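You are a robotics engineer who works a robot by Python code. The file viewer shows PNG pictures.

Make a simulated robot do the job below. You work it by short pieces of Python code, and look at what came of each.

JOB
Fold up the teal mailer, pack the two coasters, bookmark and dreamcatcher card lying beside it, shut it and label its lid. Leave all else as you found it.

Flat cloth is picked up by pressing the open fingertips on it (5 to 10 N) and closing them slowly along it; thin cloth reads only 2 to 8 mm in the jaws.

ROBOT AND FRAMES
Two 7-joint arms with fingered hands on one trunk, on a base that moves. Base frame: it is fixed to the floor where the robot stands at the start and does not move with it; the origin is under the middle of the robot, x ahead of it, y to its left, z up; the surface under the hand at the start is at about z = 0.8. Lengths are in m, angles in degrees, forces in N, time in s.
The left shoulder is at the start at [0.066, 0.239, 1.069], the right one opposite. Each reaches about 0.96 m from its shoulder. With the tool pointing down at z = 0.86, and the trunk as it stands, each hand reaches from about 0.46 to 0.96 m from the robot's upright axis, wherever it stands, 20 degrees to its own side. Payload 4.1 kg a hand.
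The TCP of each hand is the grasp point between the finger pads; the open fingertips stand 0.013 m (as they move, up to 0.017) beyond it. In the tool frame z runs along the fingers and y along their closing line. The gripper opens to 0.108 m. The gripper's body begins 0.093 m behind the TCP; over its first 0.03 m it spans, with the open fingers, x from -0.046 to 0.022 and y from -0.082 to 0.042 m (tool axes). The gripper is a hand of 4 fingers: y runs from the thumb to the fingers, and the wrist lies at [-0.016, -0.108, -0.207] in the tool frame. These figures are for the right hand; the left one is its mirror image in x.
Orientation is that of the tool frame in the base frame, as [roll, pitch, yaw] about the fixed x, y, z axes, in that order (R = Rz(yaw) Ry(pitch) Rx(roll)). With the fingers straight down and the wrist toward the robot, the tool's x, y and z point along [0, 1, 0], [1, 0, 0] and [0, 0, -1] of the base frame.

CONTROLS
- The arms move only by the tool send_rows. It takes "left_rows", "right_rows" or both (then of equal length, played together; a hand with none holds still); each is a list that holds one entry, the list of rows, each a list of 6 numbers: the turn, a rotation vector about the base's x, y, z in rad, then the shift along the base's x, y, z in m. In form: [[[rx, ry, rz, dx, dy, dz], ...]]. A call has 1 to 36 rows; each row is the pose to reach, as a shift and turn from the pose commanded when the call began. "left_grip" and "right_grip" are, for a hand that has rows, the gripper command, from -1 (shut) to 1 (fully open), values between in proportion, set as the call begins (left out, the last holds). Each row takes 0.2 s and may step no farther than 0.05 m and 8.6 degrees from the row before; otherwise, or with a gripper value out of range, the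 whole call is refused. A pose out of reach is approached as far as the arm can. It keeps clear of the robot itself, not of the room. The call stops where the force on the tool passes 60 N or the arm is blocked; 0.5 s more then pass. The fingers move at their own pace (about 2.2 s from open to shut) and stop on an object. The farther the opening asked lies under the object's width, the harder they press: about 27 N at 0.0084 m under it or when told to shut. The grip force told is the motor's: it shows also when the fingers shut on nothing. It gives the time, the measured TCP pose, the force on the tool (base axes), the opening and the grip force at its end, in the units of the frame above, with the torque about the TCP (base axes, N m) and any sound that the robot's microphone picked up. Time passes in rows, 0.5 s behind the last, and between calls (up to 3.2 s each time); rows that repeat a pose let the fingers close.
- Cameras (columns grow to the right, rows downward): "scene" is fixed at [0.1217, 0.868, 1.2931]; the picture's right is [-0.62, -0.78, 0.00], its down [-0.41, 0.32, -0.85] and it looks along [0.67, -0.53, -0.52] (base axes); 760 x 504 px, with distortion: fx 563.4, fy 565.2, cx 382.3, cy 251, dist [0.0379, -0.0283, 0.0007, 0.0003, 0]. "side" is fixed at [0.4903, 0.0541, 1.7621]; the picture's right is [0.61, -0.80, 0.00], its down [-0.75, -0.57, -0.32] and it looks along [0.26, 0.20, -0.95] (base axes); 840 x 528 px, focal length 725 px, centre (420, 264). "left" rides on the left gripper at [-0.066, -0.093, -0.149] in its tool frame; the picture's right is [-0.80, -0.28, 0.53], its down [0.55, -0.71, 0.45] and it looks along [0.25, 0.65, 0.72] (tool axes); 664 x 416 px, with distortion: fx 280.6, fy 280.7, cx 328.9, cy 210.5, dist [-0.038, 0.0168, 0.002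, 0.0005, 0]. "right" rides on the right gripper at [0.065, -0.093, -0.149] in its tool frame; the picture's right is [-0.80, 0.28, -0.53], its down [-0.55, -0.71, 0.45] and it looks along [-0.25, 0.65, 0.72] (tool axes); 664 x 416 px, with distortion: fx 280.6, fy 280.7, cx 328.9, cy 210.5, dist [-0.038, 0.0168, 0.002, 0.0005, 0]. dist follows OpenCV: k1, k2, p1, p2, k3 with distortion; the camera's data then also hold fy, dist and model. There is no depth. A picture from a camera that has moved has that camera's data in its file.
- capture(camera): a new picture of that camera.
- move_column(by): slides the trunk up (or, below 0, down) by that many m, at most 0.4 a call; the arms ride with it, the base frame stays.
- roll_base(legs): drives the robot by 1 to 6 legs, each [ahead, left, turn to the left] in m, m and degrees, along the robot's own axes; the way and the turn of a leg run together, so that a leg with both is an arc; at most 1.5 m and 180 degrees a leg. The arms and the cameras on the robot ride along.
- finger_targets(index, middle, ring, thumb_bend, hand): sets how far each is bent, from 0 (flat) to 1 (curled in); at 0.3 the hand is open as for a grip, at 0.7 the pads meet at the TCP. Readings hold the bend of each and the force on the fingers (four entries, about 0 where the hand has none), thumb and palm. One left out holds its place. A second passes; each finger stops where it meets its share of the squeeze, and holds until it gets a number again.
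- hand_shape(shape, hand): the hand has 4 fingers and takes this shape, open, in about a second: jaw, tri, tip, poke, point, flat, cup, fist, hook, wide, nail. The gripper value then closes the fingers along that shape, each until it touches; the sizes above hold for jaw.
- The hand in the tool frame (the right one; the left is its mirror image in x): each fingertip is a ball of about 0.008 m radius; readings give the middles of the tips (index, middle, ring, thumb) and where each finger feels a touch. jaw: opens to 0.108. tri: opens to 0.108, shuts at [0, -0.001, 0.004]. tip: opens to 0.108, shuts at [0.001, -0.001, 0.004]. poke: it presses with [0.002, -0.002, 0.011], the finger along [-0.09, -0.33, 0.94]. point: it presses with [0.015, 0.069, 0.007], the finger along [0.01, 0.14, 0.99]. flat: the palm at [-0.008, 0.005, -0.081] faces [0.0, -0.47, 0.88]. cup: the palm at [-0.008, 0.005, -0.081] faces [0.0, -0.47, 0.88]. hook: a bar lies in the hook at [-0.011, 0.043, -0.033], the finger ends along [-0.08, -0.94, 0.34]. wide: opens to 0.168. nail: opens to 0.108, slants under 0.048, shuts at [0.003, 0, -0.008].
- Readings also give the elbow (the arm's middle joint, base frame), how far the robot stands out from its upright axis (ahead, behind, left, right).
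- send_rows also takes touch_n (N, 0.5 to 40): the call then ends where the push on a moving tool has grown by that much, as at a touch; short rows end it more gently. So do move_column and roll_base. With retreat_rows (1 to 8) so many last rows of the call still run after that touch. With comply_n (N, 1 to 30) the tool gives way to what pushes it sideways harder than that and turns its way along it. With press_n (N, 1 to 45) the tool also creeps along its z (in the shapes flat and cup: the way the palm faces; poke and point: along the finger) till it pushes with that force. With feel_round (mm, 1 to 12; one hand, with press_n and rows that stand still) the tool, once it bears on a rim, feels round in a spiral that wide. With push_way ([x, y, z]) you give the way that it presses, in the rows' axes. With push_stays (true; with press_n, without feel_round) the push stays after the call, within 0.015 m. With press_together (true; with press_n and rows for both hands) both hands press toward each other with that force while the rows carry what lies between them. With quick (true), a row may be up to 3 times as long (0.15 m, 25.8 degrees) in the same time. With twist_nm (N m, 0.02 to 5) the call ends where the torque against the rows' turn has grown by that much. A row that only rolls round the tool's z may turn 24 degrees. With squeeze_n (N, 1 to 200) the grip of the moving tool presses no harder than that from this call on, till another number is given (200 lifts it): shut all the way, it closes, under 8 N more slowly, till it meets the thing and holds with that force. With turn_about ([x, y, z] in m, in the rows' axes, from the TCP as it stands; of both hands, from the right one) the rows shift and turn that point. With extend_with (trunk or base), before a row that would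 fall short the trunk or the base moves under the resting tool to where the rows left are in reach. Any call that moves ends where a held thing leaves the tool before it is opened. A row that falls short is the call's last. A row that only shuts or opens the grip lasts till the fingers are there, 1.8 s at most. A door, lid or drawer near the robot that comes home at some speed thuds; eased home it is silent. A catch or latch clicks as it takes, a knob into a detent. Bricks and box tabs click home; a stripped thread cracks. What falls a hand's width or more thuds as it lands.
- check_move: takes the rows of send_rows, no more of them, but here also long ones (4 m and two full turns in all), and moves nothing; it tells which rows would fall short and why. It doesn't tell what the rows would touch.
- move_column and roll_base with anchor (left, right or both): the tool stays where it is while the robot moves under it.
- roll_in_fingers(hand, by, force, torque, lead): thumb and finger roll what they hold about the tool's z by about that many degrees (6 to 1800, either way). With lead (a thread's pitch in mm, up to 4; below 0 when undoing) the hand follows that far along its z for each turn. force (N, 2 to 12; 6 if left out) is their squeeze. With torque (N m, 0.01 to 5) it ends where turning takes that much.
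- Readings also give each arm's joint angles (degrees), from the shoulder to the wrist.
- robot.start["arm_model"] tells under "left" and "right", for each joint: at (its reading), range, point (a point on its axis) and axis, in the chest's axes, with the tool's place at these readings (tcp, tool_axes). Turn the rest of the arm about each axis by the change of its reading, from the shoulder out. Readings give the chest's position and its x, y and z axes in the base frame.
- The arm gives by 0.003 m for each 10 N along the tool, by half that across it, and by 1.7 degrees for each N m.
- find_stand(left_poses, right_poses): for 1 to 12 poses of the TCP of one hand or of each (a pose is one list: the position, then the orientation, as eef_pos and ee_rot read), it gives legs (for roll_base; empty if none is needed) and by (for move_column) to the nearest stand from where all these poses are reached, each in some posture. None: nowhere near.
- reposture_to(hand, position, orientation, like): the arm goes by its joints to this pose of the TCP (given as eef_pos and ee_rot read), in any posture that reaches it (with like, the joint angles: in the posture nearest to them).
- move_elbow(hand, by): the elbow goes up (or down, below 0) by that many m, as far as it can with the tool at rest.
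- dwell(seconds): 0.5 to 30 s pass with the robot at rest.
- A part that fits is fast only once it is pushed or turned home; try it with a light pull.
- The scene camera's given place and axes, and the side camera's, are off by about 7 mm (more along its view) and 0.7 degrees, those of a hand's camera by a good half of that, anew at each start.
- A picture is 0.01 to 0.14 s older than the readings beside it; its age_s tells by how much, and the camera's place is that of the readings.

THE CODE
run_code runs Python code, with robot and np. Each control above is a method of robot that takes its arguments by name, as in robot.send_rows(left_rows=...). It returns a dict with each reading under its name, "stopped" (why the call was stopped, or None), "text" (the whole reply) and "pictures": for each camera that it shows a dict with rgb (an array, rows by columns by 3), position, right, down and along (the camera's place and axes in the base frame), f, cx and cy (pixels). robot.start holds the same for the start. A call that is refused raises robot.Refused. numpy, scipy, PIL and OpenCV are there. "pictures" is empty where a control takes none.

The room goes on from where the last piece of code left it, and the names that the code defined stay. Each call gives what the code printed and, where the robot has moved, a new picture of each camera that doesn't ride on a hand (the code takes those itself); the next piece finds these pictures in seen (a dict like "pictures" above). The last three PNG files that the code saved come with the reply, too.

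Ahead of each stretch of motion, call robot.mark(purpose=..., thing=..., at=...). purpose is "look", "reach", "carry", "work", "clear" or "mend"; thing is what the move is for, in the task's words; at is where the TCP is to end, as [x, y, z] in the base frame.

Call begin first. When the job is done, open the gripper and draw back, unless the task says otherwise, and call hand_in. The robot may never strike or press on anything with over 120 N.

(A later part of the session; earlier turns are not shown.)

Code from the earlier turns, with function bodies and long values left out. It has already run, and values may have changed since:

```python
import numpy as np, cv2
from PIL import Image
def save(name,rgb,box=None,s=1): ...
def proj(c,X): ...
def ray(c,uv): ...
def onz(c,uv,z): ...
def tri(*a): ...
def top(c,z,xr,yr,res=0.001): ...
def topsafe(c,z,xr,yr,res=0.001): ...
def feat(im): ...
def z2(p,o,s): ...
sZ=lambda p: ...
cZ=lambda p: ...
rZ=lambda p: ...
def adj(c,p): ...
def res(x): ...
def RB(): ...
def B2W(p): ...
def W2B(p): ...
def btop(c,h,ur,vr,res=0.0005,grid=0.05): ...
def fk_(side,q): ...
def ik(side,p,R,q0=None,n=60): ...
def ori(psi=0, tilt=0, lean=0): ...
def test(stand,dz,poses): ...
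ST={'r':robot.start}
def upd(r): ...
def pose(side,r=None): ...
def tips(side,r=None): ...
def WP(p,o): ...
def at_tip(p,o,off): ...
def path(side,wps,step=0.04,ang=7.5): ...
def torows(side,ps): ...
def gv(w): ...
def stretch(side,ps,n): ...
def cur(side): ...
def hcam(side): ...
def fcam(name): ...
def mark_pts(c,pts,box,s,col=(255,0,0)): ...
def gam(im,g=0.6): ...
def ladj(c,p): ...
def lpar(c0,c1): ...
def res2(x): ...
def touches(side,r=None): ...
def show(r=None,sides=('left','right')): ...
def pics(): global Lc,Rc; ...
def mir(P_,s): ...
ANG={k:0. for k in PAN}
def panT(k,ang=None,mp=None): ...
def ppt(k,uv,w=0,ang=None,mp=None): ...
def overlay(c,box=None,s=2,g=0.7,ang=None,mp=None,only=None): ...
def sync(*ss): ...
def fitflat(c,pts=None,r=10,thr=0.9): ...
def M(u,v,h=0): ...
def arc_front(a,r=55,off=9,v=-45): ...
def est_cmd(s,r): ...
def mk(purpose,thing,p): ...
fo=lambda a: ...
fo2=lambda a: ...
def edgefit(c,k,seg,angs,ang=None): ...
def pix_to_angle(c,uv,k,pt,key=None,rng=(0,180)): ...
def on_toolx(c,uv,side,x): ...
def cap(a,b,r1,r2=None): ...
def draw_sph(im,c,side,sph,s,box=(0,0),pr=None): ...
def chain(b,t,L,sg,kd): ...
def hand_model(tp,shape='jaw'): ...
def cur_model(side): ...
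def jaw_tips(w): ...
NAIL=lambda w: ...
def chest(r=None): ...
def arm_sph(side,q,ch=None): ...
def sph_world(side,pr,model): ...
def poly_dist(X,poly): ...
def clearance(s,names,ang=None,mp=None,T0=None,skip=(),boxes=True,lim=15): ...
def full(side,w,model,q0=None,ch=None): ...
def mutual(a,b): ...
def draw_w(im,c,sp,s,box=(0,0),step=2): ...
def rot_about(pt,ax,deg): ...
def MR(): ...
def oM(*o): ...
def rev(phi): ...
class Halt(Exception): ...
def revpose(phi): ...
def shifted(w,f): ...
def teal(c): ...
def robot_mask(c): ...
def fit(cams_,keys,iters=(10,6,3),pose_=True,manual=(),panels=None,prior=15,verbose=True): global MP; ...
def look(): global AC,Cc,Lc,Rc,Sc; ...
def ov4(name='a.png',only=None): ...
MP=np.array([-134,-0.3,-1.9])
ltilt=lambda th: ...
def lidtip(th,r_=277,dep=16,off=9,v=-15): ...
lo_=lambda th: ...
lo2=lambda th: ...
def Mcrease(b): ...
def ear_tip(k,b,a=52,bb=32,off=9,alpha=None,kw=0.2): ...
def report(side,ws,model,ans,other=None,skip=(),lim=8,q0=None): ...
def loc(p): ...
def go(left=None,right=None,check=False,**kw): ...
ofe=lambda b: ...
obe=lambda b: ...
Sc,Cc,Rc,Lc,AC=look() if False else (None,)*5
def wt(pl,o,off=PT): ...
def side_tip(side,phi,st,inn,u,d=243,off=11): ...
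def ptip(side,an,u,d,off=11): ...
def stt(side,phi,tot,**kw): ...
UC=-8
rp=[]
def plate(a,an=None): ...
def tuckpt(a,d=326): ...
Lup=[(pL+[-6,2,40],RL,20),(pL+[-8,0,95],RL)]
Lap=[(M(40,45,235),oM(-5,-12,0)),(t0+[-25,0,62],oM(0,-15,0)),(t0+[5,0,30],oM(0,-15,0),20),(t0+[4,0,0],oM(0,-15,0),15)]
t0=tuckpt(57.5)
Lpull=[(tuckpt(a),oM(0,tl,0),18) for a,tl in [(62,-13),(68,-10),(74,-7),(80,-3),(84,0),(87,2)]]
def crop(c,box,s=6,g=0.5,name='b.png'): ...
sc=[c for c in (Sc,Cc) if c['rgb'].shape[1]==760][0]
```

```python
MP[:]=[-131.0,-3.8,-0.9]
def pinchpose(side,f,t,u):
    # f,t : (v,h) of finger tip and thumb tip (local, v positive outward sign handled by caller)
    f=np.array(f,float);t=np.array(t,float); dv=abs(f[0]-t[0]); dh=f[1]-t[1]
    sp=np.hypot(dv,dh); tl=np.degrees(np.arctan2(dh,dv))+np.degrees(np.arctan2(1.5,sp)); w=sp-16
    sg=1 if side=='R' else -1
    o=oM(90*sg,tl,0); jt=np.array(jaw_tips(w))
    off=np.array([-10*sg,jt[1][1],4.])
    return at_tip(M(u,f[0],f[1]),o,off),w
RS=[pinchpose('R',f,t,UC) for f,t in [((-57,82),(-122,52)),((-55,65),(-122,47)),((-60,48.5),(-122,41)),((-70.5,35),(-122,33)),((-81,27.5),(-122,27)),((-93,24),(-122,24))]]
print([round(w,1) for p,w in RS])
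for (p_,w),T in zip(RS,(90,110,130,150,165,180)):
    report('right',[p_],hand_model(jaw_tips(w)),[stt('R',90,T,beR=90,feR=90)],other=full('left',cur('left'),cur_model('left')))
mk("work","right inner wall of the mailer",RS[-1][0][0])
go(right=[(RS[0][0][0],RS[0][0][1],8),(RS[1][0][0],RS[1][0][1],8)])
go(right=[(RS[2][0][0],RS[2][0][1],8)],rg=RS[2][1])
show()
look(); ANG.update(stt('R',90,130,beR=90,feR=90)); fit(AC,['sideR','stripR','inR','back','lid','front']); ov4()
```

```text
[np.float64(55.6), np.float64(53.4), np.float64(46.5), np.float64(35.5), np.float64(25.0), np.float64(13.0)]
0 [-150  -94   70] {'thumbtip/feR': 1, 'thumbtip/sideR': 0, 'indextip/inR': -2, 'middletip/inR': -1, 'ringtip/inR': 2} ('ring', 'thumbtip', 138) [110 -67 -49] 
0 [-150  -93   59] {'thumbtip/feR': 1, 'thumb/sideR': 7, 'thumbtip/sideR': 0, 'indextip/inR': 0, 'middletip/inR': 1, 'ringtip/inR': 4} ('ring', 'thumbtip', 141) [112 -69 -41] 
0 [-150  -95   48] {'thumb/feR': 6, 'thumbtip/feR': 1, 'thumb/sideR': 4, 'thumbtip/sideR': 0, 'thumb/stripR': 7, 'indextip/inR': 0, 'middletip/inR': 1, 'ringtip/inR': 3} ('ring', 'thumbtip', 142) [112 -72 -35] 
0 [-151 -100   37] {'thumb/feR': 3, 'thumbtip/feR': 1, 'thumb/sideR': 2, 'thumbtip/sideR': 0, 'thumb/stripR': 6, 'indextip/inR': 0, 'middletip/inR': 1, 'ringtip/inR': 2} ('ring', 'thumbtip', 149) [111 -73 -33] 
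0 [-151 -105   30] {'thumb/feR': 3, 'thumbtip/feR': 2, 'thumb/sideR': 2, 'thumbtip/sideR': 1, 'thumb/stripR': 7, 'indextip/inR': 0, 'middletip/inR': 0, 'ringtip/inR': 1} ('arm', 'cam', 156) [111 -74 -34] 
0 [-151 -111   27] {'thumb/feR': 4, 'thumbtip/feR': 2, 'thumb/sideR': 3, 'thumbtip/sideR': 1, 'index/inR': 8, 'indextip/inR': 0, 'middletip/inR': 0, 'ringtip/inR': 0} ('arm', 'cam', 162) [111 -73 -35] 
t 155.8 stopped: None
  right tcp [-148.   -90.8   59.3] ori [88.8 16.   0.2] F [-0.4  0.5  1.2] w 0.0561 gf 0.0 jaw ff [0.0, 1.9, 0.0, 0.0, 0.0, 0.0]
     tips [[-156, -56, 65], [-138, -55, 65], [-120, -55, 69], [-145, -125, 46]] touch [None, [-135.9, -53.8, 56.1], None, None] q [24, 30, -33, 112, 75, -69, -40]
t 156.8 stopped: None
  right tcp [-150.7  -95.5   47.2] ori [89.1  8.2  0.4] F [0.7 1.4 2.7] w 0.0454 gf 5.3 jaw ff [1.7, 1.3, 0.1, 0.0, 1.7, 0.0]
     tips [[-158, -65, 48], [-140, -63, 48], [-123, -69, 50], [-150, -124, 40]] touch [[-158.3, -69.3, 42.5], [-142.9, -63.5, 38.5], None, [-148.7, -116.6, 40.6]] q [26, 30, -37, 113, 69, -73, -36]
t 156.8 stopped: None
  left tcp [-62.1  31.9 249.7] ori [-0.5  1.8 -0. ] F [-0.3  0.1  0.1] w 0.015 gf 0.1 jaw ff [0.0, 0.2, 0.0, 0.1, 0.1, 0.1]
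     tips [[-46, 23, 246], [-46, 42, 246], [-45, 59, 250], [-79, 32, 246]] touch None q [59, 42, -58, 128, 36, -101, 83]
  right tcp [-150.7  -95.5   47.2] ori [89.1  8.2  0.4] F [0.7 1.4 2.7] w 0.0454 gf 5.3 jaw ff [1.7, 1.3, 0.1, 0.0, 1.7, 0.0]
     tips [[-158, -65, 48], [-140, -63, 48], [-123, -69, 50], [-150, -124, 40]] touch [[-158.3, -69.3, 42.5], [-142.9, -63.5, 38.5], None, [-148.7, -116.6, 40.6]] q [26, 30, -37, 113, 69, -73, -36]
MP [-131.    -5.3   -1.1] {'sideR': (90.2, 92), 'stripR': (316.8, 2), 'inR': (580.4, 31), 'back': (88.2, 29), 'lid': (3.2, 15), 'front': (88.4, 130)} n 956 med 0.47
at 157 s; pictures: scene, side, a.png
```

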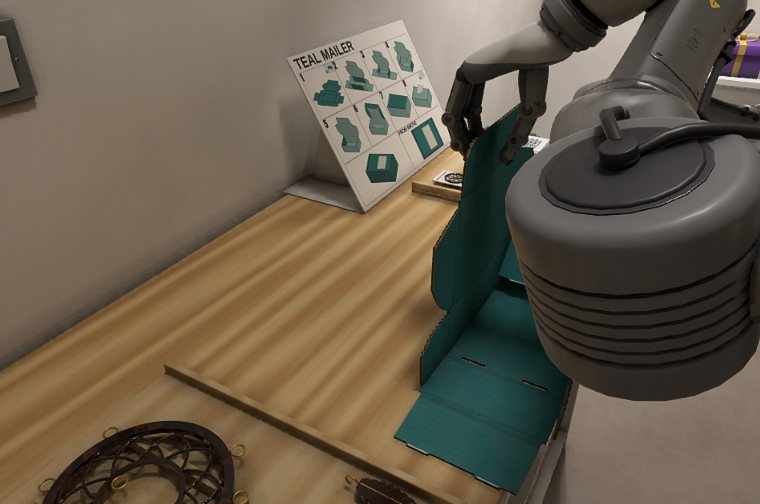

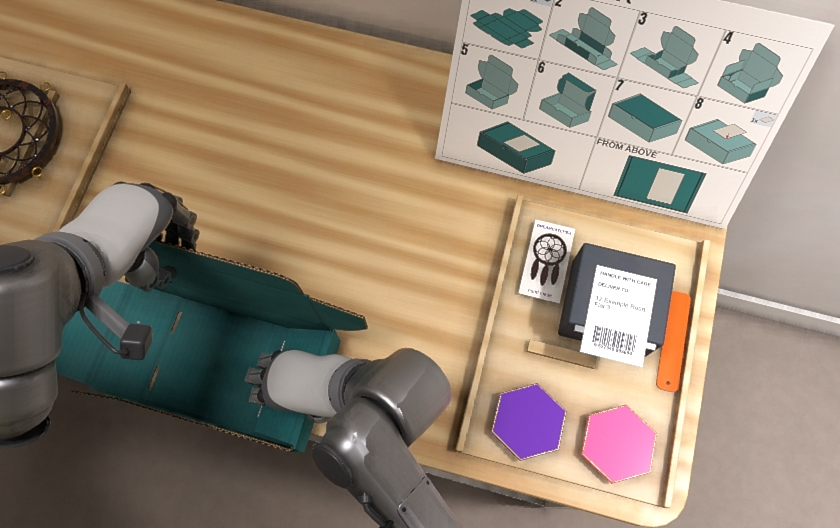

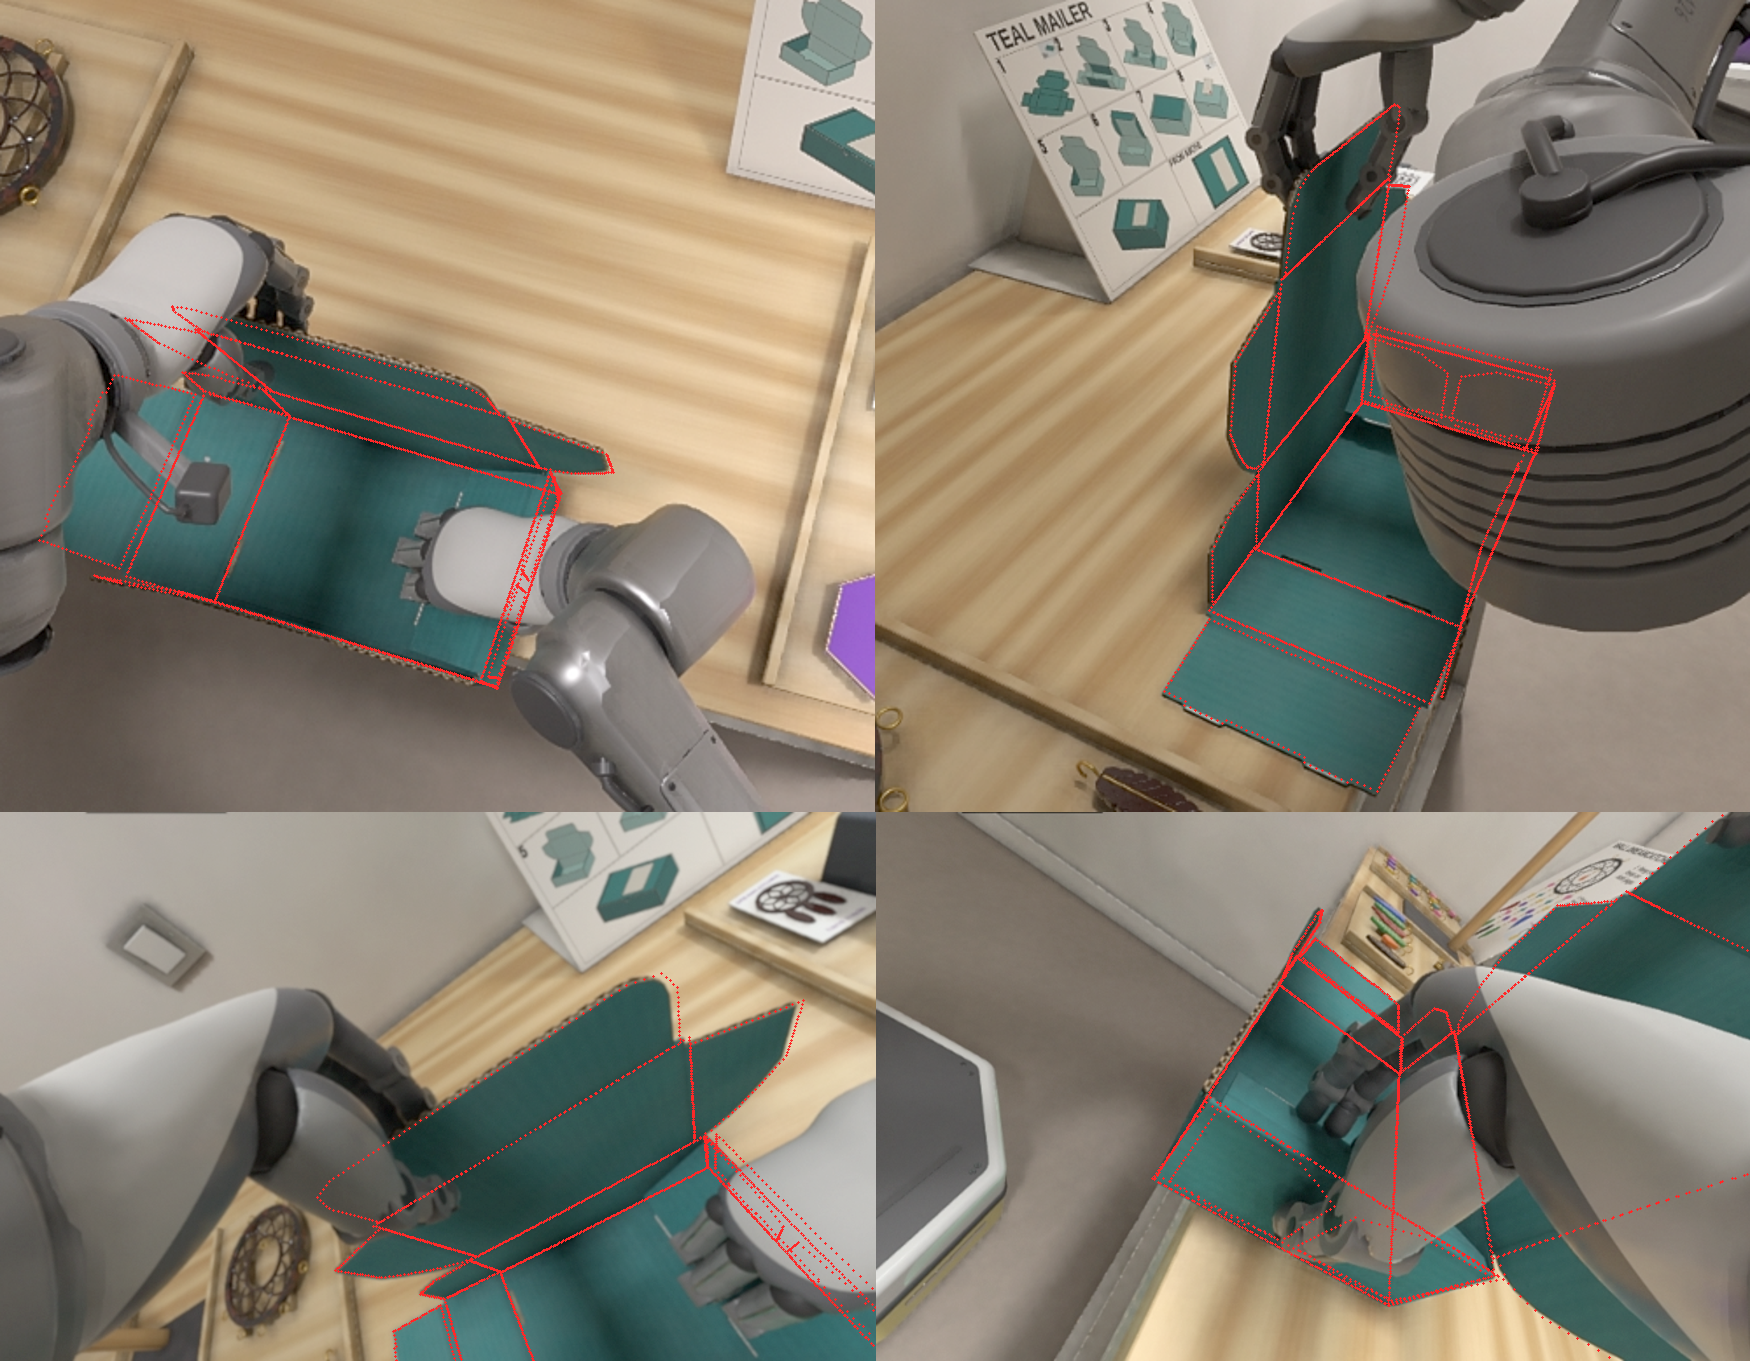

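```python
MP[:]=[-131.0,-4.5,-1.0]
ANG.update(stt('R',90,130))
def snd():
    t=ST['r']['text']; 
    import re as _re
    print([l for l in t.replace('. ','.\n').split('\n') if any(k in l.lower() for k in ('sound','click','heard','thud','microphone'))])
go(right=[(RS[3][0][0],RS[3][0][1],8)],rg=RS[3][1]); snd()
go(right=[(RS[4][0][0],RS[4][0][1],6)],rg=RS[4][1]); snd()
go(right=[(RS[5][0][0],RS[5][0][1],3)]+[RS[5][0]]*3,rg=0,squeeze_n=22); snd()
print(ST['r']['text'])
look(); ANG.update(stt('R',90,180,beR=90,feR=90)); ov4()
```

```text
t 157.9 stopped: None
  right tcp [-151.4 -100.7   37.2] ori [89.2  4.   0.3] F [0.8 0.  1.8] w 0.0367 gf 5.7 jaw ff [2.0, 0.6, 0.4, 0.1, 1.6, 0.1]
     tips [[-160, -77, 35], [-141, -76, 35], [-124, -78, 39], [-150, -123, 34]] touch [[-160.2, -81.7, 31.8], [-141.5, -80.9, 31.0], [-124.8, -83.9, 34.2], [-150.0, -116.2, 33.0]] q [28, 30, -39, 112, 66, -74, -34]
[]
t 158.9 stopped: None
  right tcp [-150.8 -106.4   32.4] ori [89.1  2.9  0.3] F [0.7 0.  3.8] w 0.0273 gf 13.8 jaw ff [5.1, 1.7, 0.1, 0.1, 6.7, 0.0]
     tips [[-159, -88, 31], [-141, -86, 30], [-122, -87, 34], [-151, -123, 30]] touch [[-159.3, -92.8, 28.0], [-142.0, -91.8, 28.5], None, [-150.7, -116.4, 30.1]] q [27, 30, -40, 112, 65, -75, -34]
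[]
t 160.6 stopped: None
  right tcp [-151.7 -111.6   31.4] ori [89.1  3.1  0.2] F [ 0.1  1.4 10.1] w 0.0226 gf 22.3 jaw ff [11.9, 6.1, 1.8, 0.0, 17.3, 0.0]
     tips [[-162, -95, 28], [-141, -94, 30], [-124, -95, 33], [-152, -128, 28]] touch [[-161.2, -98.7, 27.3], [-141.9, -98.3, 26.9], [-124.7, -99.7, 31.3], [-152.4, -121.3, 28.8]] q [27, 31, -39, 112, 66, -74, -34]
[]
time: 160.6
left_eef_pos: [0.5273, 0.4064, 1.0527]
left_ee_rot: [178.2, 0.0, 111.8]
left_contact_force: [-1.2, -0.3, -0.2]
left_mean force: [0.05, 0.05, 0.03]
left_wrist_torque: [-0.01, -0.03, 0.0]
left_gripper_width: 0.0149
left_gripper_force: 0.2
left_shape: jaw
left_bend: [0.64, 0.64, 0.64, 0.65]
left_finger forces: [0.0, 0.1, 0.0, 0.0, 0.1, 0.0]
left_fingertips: [[-0.0088, 0.0156, 0.0043], [0.0096, 0.015, 0.0034], [0.0268, 0.017, 0.0006], [-0.0005, -0.0168, 0.0029]]
left_joint angles: [58.7, 41.9, -58.2, 127.8, 35.7, -100.9, 83.3]
left_elbow: [0.2289, 0.6457, 1.153]
right_eef_pos: [0.4992, 0.2399, 0.8339]
right_ee_rot: [176.9, -0.2, -158.6]
right_contact_force: [-0.4, 1.3, 10.4]
right_mean force: [-0.41, 1.39, 10.08]
right_wrist_torque: [0.13, 0.0, 0.03]
right_gripper_width: 0.0226
right_gripper_force: 22.3
right_shape: jaw
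right_bend: [0.64, 0.63, 0.64, 0.62]
right_finger forces: [11.9, 6.1, 1.8, 0.0, 17.3, 0.0]
right_fingertips: [[0.0104, 0.016, 0.0041], [-0.0104, 0.0177, 0.0024], [-0.027, 0.0175, -0.0008], [0.0, -0.0161, 0.0025]]
right_touch: [[0.0097, 0.0126, 0.0048], [-0.0096, 0.0132, 0.0052], [-0.0268, 0.0124, 0.0007], [0.0005, -0.0098, 0.0021]]
right_joint angles: [27.1, 31.0, -39.3, 111.9, 66.0, -74.3, -34.4]
right_elbow: [0.4003, -0.168, 0.9812]
right joints allow a turn about the tool's z of: [110.0, -230.0]
trunk travel left (down, up): [-0.772, 0.168]
robot x, y, heading: [0.0005, 0.1089, 21.1]
stands out: [0.654, 0.289, 0.489, 0.483]
chest position: [0.0044, 0.1125, 1.2671]
chest axes: [[0.9333, 0.359, -0.003], [-0.359, 0.9333, -0.0002], [0.0028, 0.0013, 1.0]]
at 161 s; pictures: scene, side, a.png
```

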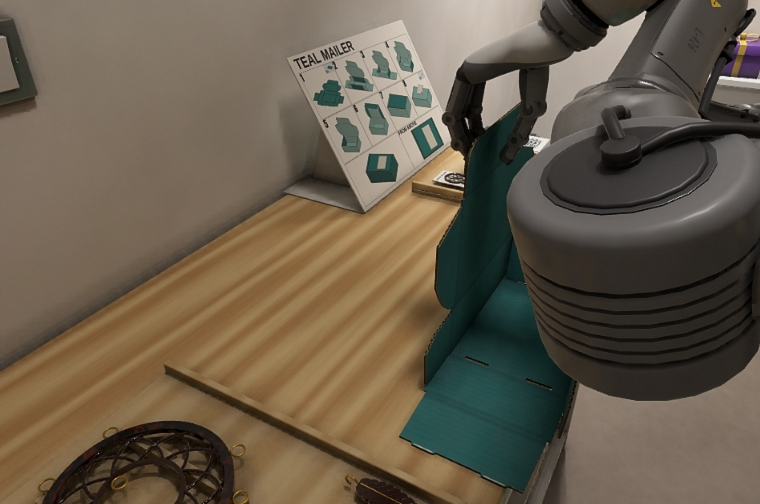

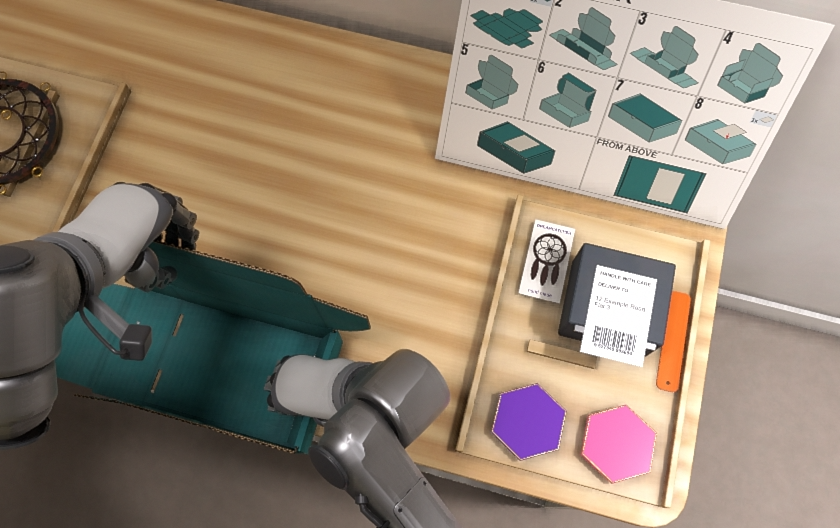

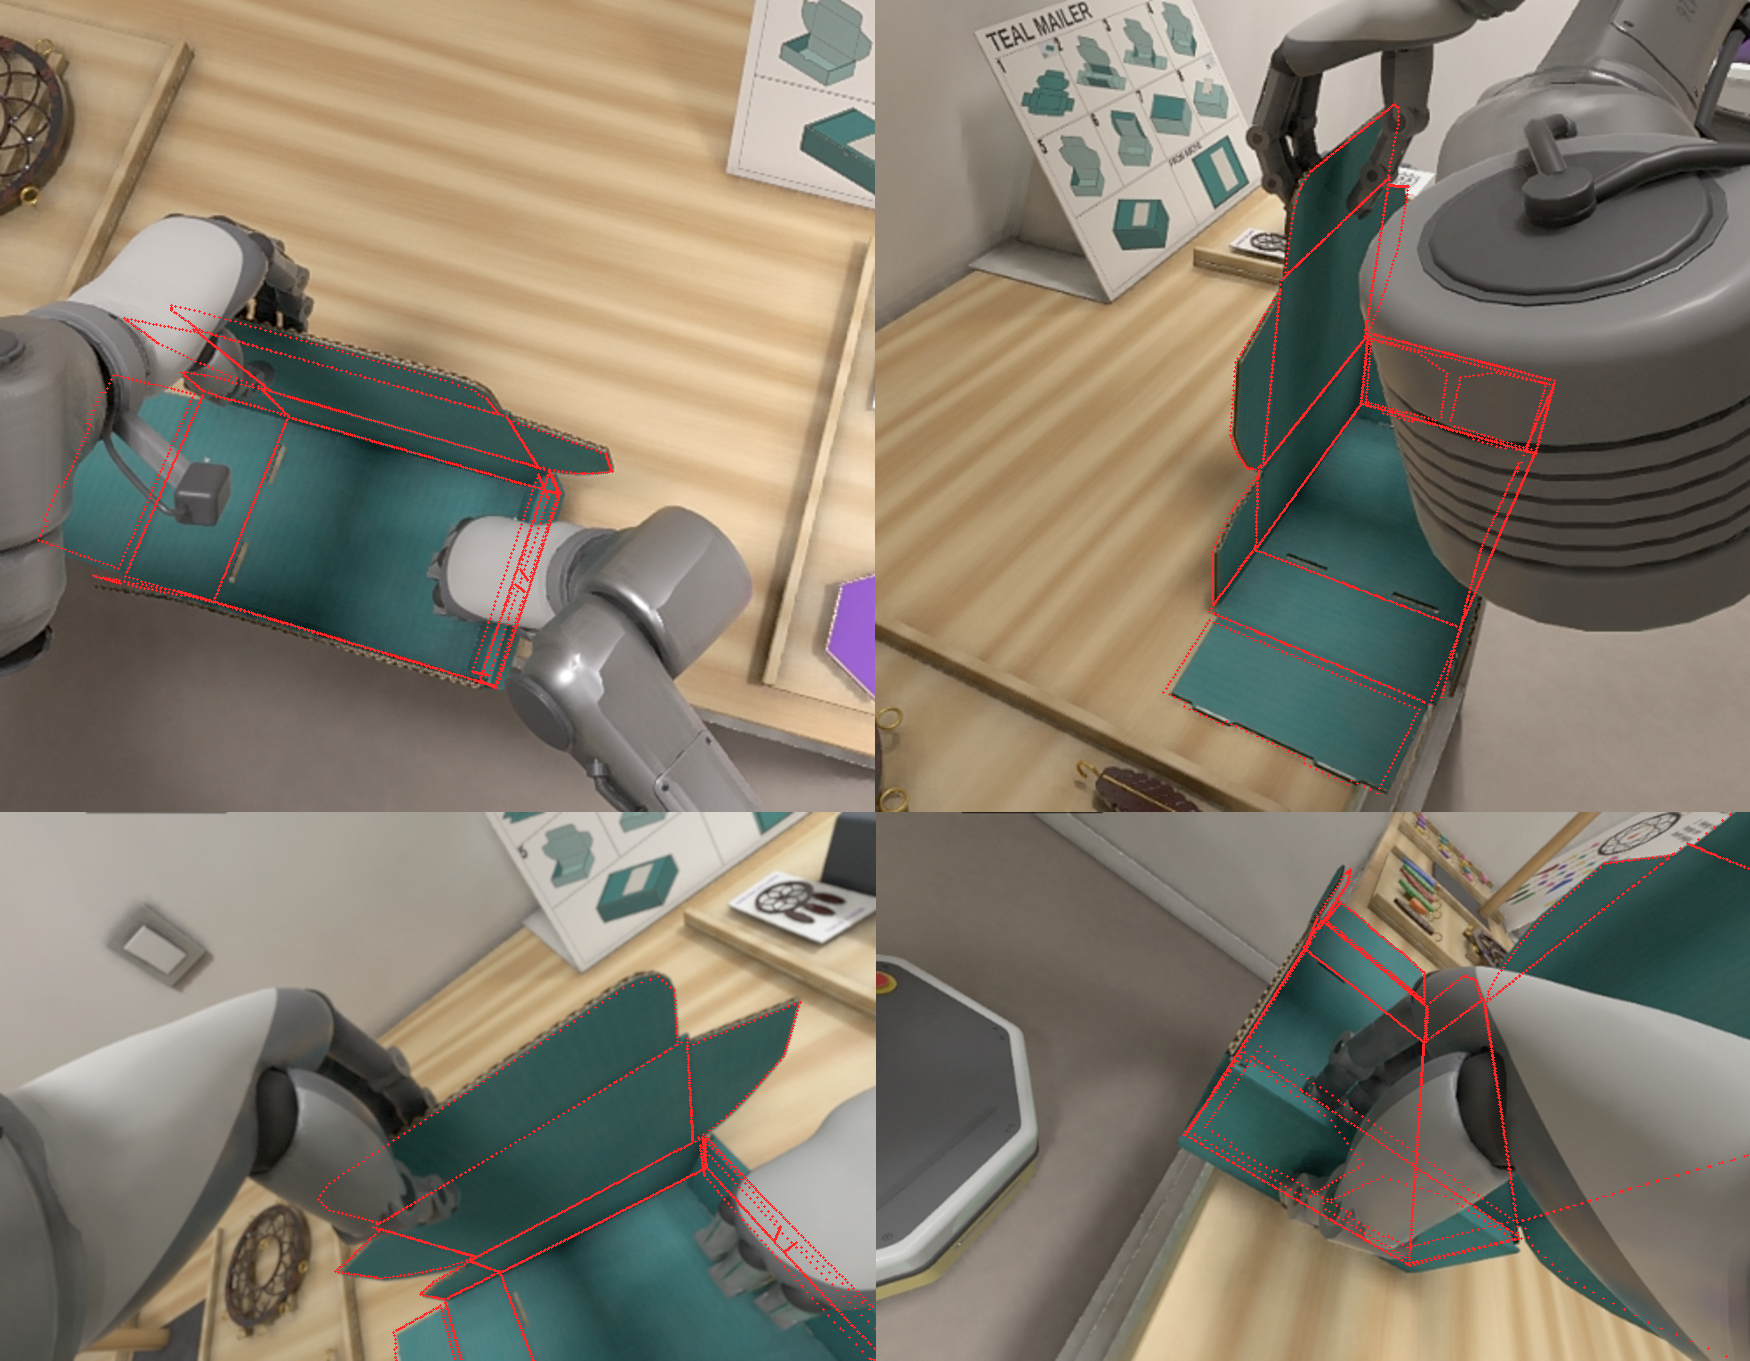

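```python
p_,R_=RS[5][0]
go(right=[(p_+[0,0,2.5],R_),(p_+[0,0,5],R_),(p_+[0,0,5],R_),(p_+[0,0,5],R_)],held=True); snd()
```

```text
t 161.9 stopped: None
  right tcp [-152.  -112.1   31.9] ori [89.2  2.9  0.3] F [-0.8  0.9  2.6] w 0.0221 gf 21.7 jaw ff [10.7, 6.1, 1.0, 0.0, 16.3, 0.0]
     tips [[-160, -95, 30], [-143, -95, 30], [-125, -95, 33], [-152, -128, 30]] touch [[-160.7, -100.2, 27.8], [-142.4, -99.7, 27.9], [-124.9, -100.7, 31.2], [-151.7, -122.5, 29.1]] q [27, 31, -39, 112, 66, -74, -34]
[]
at 162 s; pictures: scene, side
```

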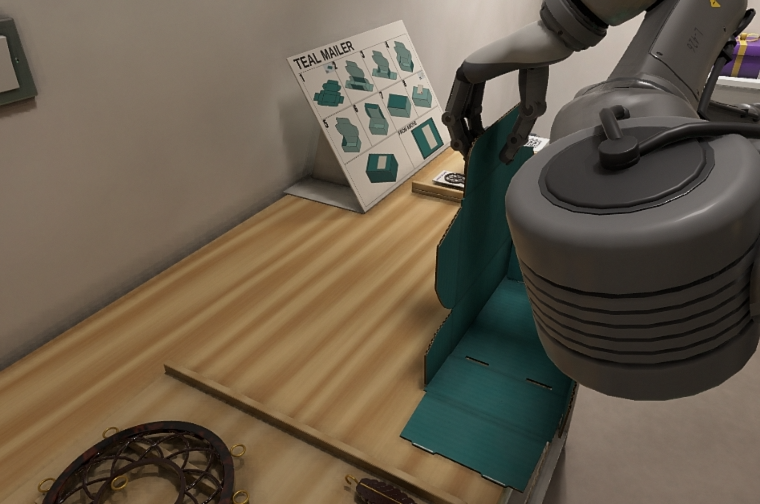

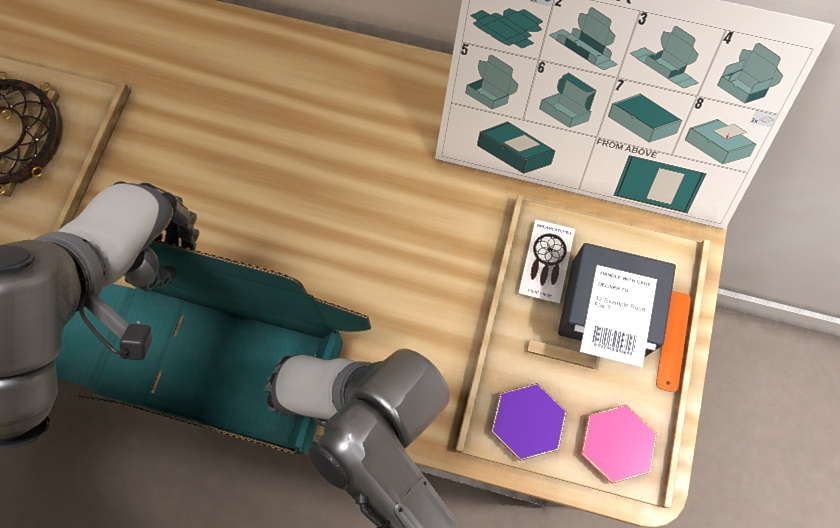

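```python
look()
sc=[c for c in (Sc,Cc) if c['rgb'].shape[1]==760][0]; sdc=[c for c in (Sc,Cc) if c['rgb'].shape[1]==840][0]
crop(Lc,(470,220,664,416),5,0.5,'a.png'); crop(Rc,(210,140,400,320),5,0.55,'b.png'); crop(sdc,(255,310,365,465),6,0.55,'c.png')
```

```text
at 162 s; pictures: a.png, b.png, c.png
```

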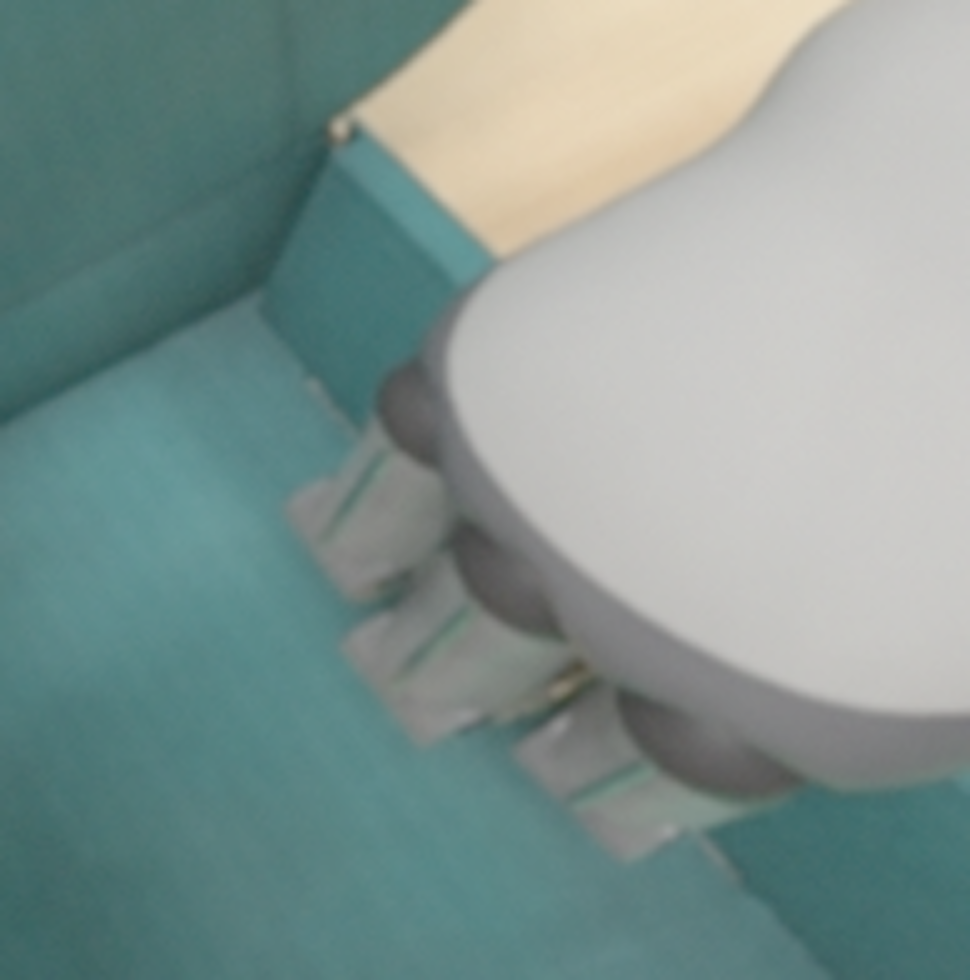

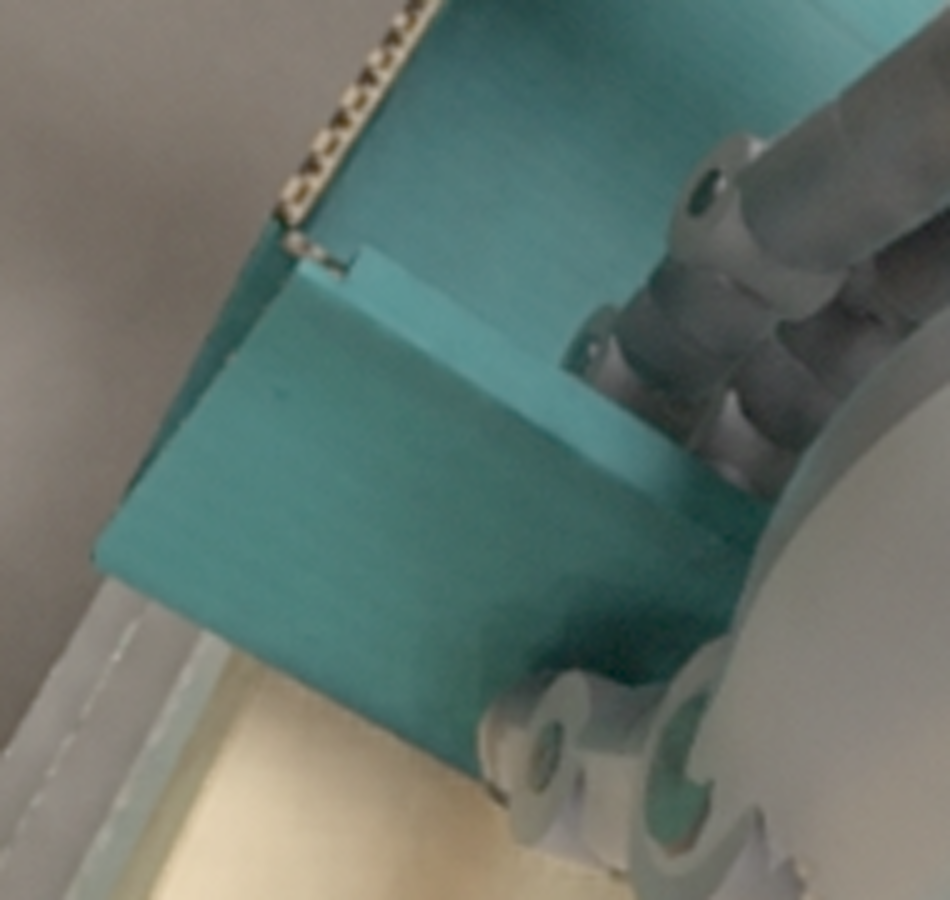

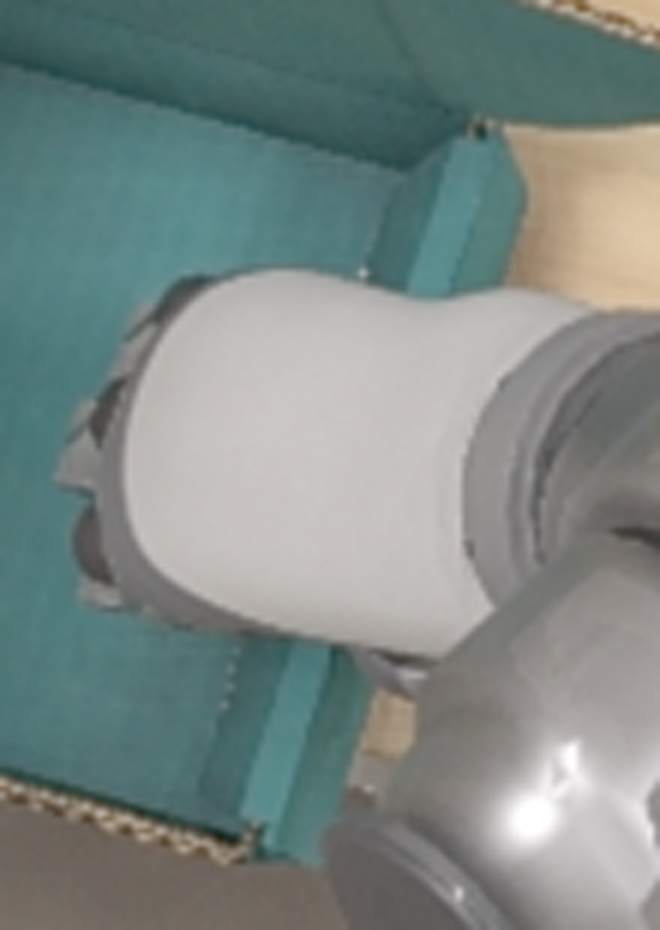

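```python
MP[:]=[-133.0,-10.5,-1.3]
(pA,RA),wA=pinchpose('R',(-77.5,11.5),(-122.5,20),UC+6)
print(wA, pA)
go(right=[(cur('right')[0]+[0,2,-3],cur('right')[1]),(pA,RA,6)],rg=wA+1,squeeze_n=200); snd()
(pB,RB_),wB=pinchpose('R',(-90,12),(-122.5,19),UC+6)
go(right=[(pB,RB_,2)]+[(pB,RB_)]*3,rg=0,squeeze_n=200); snd()
```

```text
29.795742160161574 [-147.3 -109.7   19. ]
t 163.0 stopped: None
  right tcp [-148.4 -110.5   17.1] ori [88.6 -9.   0.3] F [0.2 0.6 1.2] w 0.0343 gf 2.7 jaw ff [0.9, 1.2, 0.2, 0.0, 0.8, 0.1]
     tips [[-159, -89, 11], [-139, -89, 10], [-121, -90, 14], [-148, -130, 18]] touch [[-156.6, -95.8, 8.1], [-139.3, -94.6, 8.2], None, [-148.3, -125.4, 18.6]] q [32, 29, -46, 110, 58, -81, -27]
[]
t 165.4 stopped: None
  right tcp [-149.1 -117.7   20.3] ori [88.8 -9.1 -0.1] F [ 0.   0.1 -0. ] w 0.0131 gf 26.7 jaw ff [11.4, 7.3, 1.2, 0.0, 19.5, 0.0]
     tips [[-158, -106, 15], [-139, -106, 15], [-122, -105, 20], [-151, -127, 21]] touch [[-158.4, -110.7, 14.4], [-139.1, -110.5, 15.2], [-122.2, -111.1, 18.6], [-149.5, -119.4, 20.6]] q [32, 30, -46, 111, 58, -81, -27]
[]
at 165 s; pictures: scene, side
```

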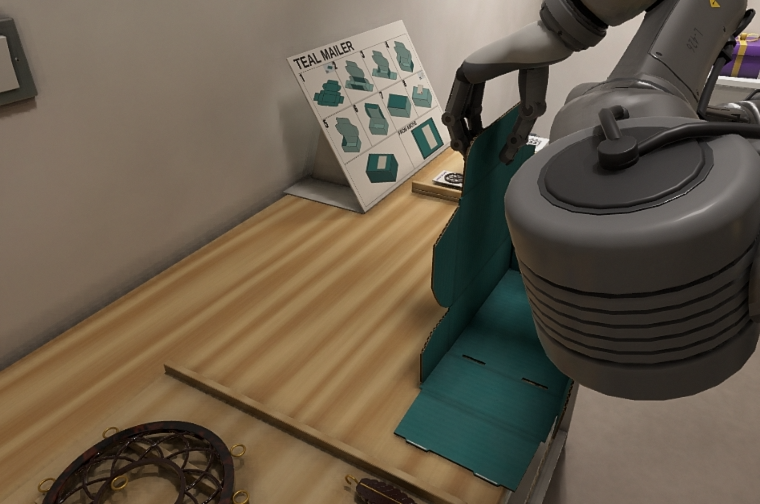

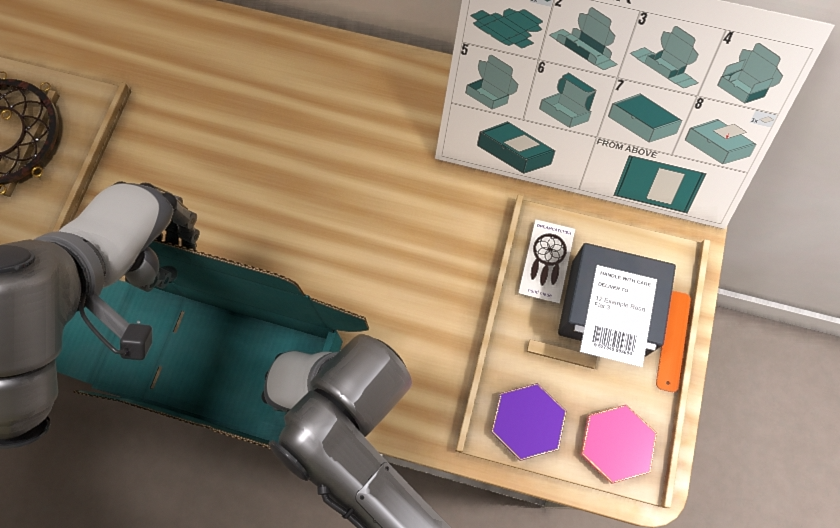

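```python
print([ (k,v) for k,v in ST['r'].items() if k not in('pictures','text') and not k.startswith(('left','right'))])
print(ST['r']['text'][-600:])
look(); fit(AC,['back','lid','front']); 
crop(Lc,(470,220,664,416),5,0.5,'b.png'); ov4()
```

```text
[('stopped', None), ('time', 165.4), ('trunk travel left (down, up)', [-0.772, 0.168]), ('robot x, y, heading', [0.0005, 0.1089, 21.1]), ('stands out', [0.654, 0.289, 0.489, 0.466]), ('chest position', [0.0037, 0.1128, 1.266]), ('chest axes', [[0.9333, 0.3591, -0.004], [-0.3591, 0.9333, -0.0001], [0.0037, 0.0015, 1.0]])]
.0266, 0.0127, -0.0014], [0.0017, -0.009, 0.0008]]
right_touch: [[0.0095, 0.0076, 0.0047], [-0.0098, 0.0081, 0.0039], [-0.0267, 0.0073, 0.0006], [0.0004, -0.0017, 0.0]]
right_joint angles: [31.6, 29.6, -45.9, 110.7, 57.8, -81.0, -27.2]
right_elbow: [0.4186, -0.1435, 0.9903]
right joints allow a turn about the tool's z of: [130.0, -100.0]
trunk travel left (down, up): [-0.772, 0.168]
robot x, y, heading: [0.0005, 0.1089, 21.1]
stands out: [0.654, 0.289, 0.489, 0.466]
chest position: [0.0037, 0.1128, 1.266]
chest axes: [[0.9333, 0.3591, -0.004], [-0.3591, 0.9333, -0.0001], [0.0037, 0.0015, 1.0]]
MP [-132.4   -7.3   -1.8] {'back': (88.5, 13), 'lid': (2.1, 15), 'front': (87.6, 77)} n 703 med 0.64
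at 165 s; pictures: b.png, a.png
```

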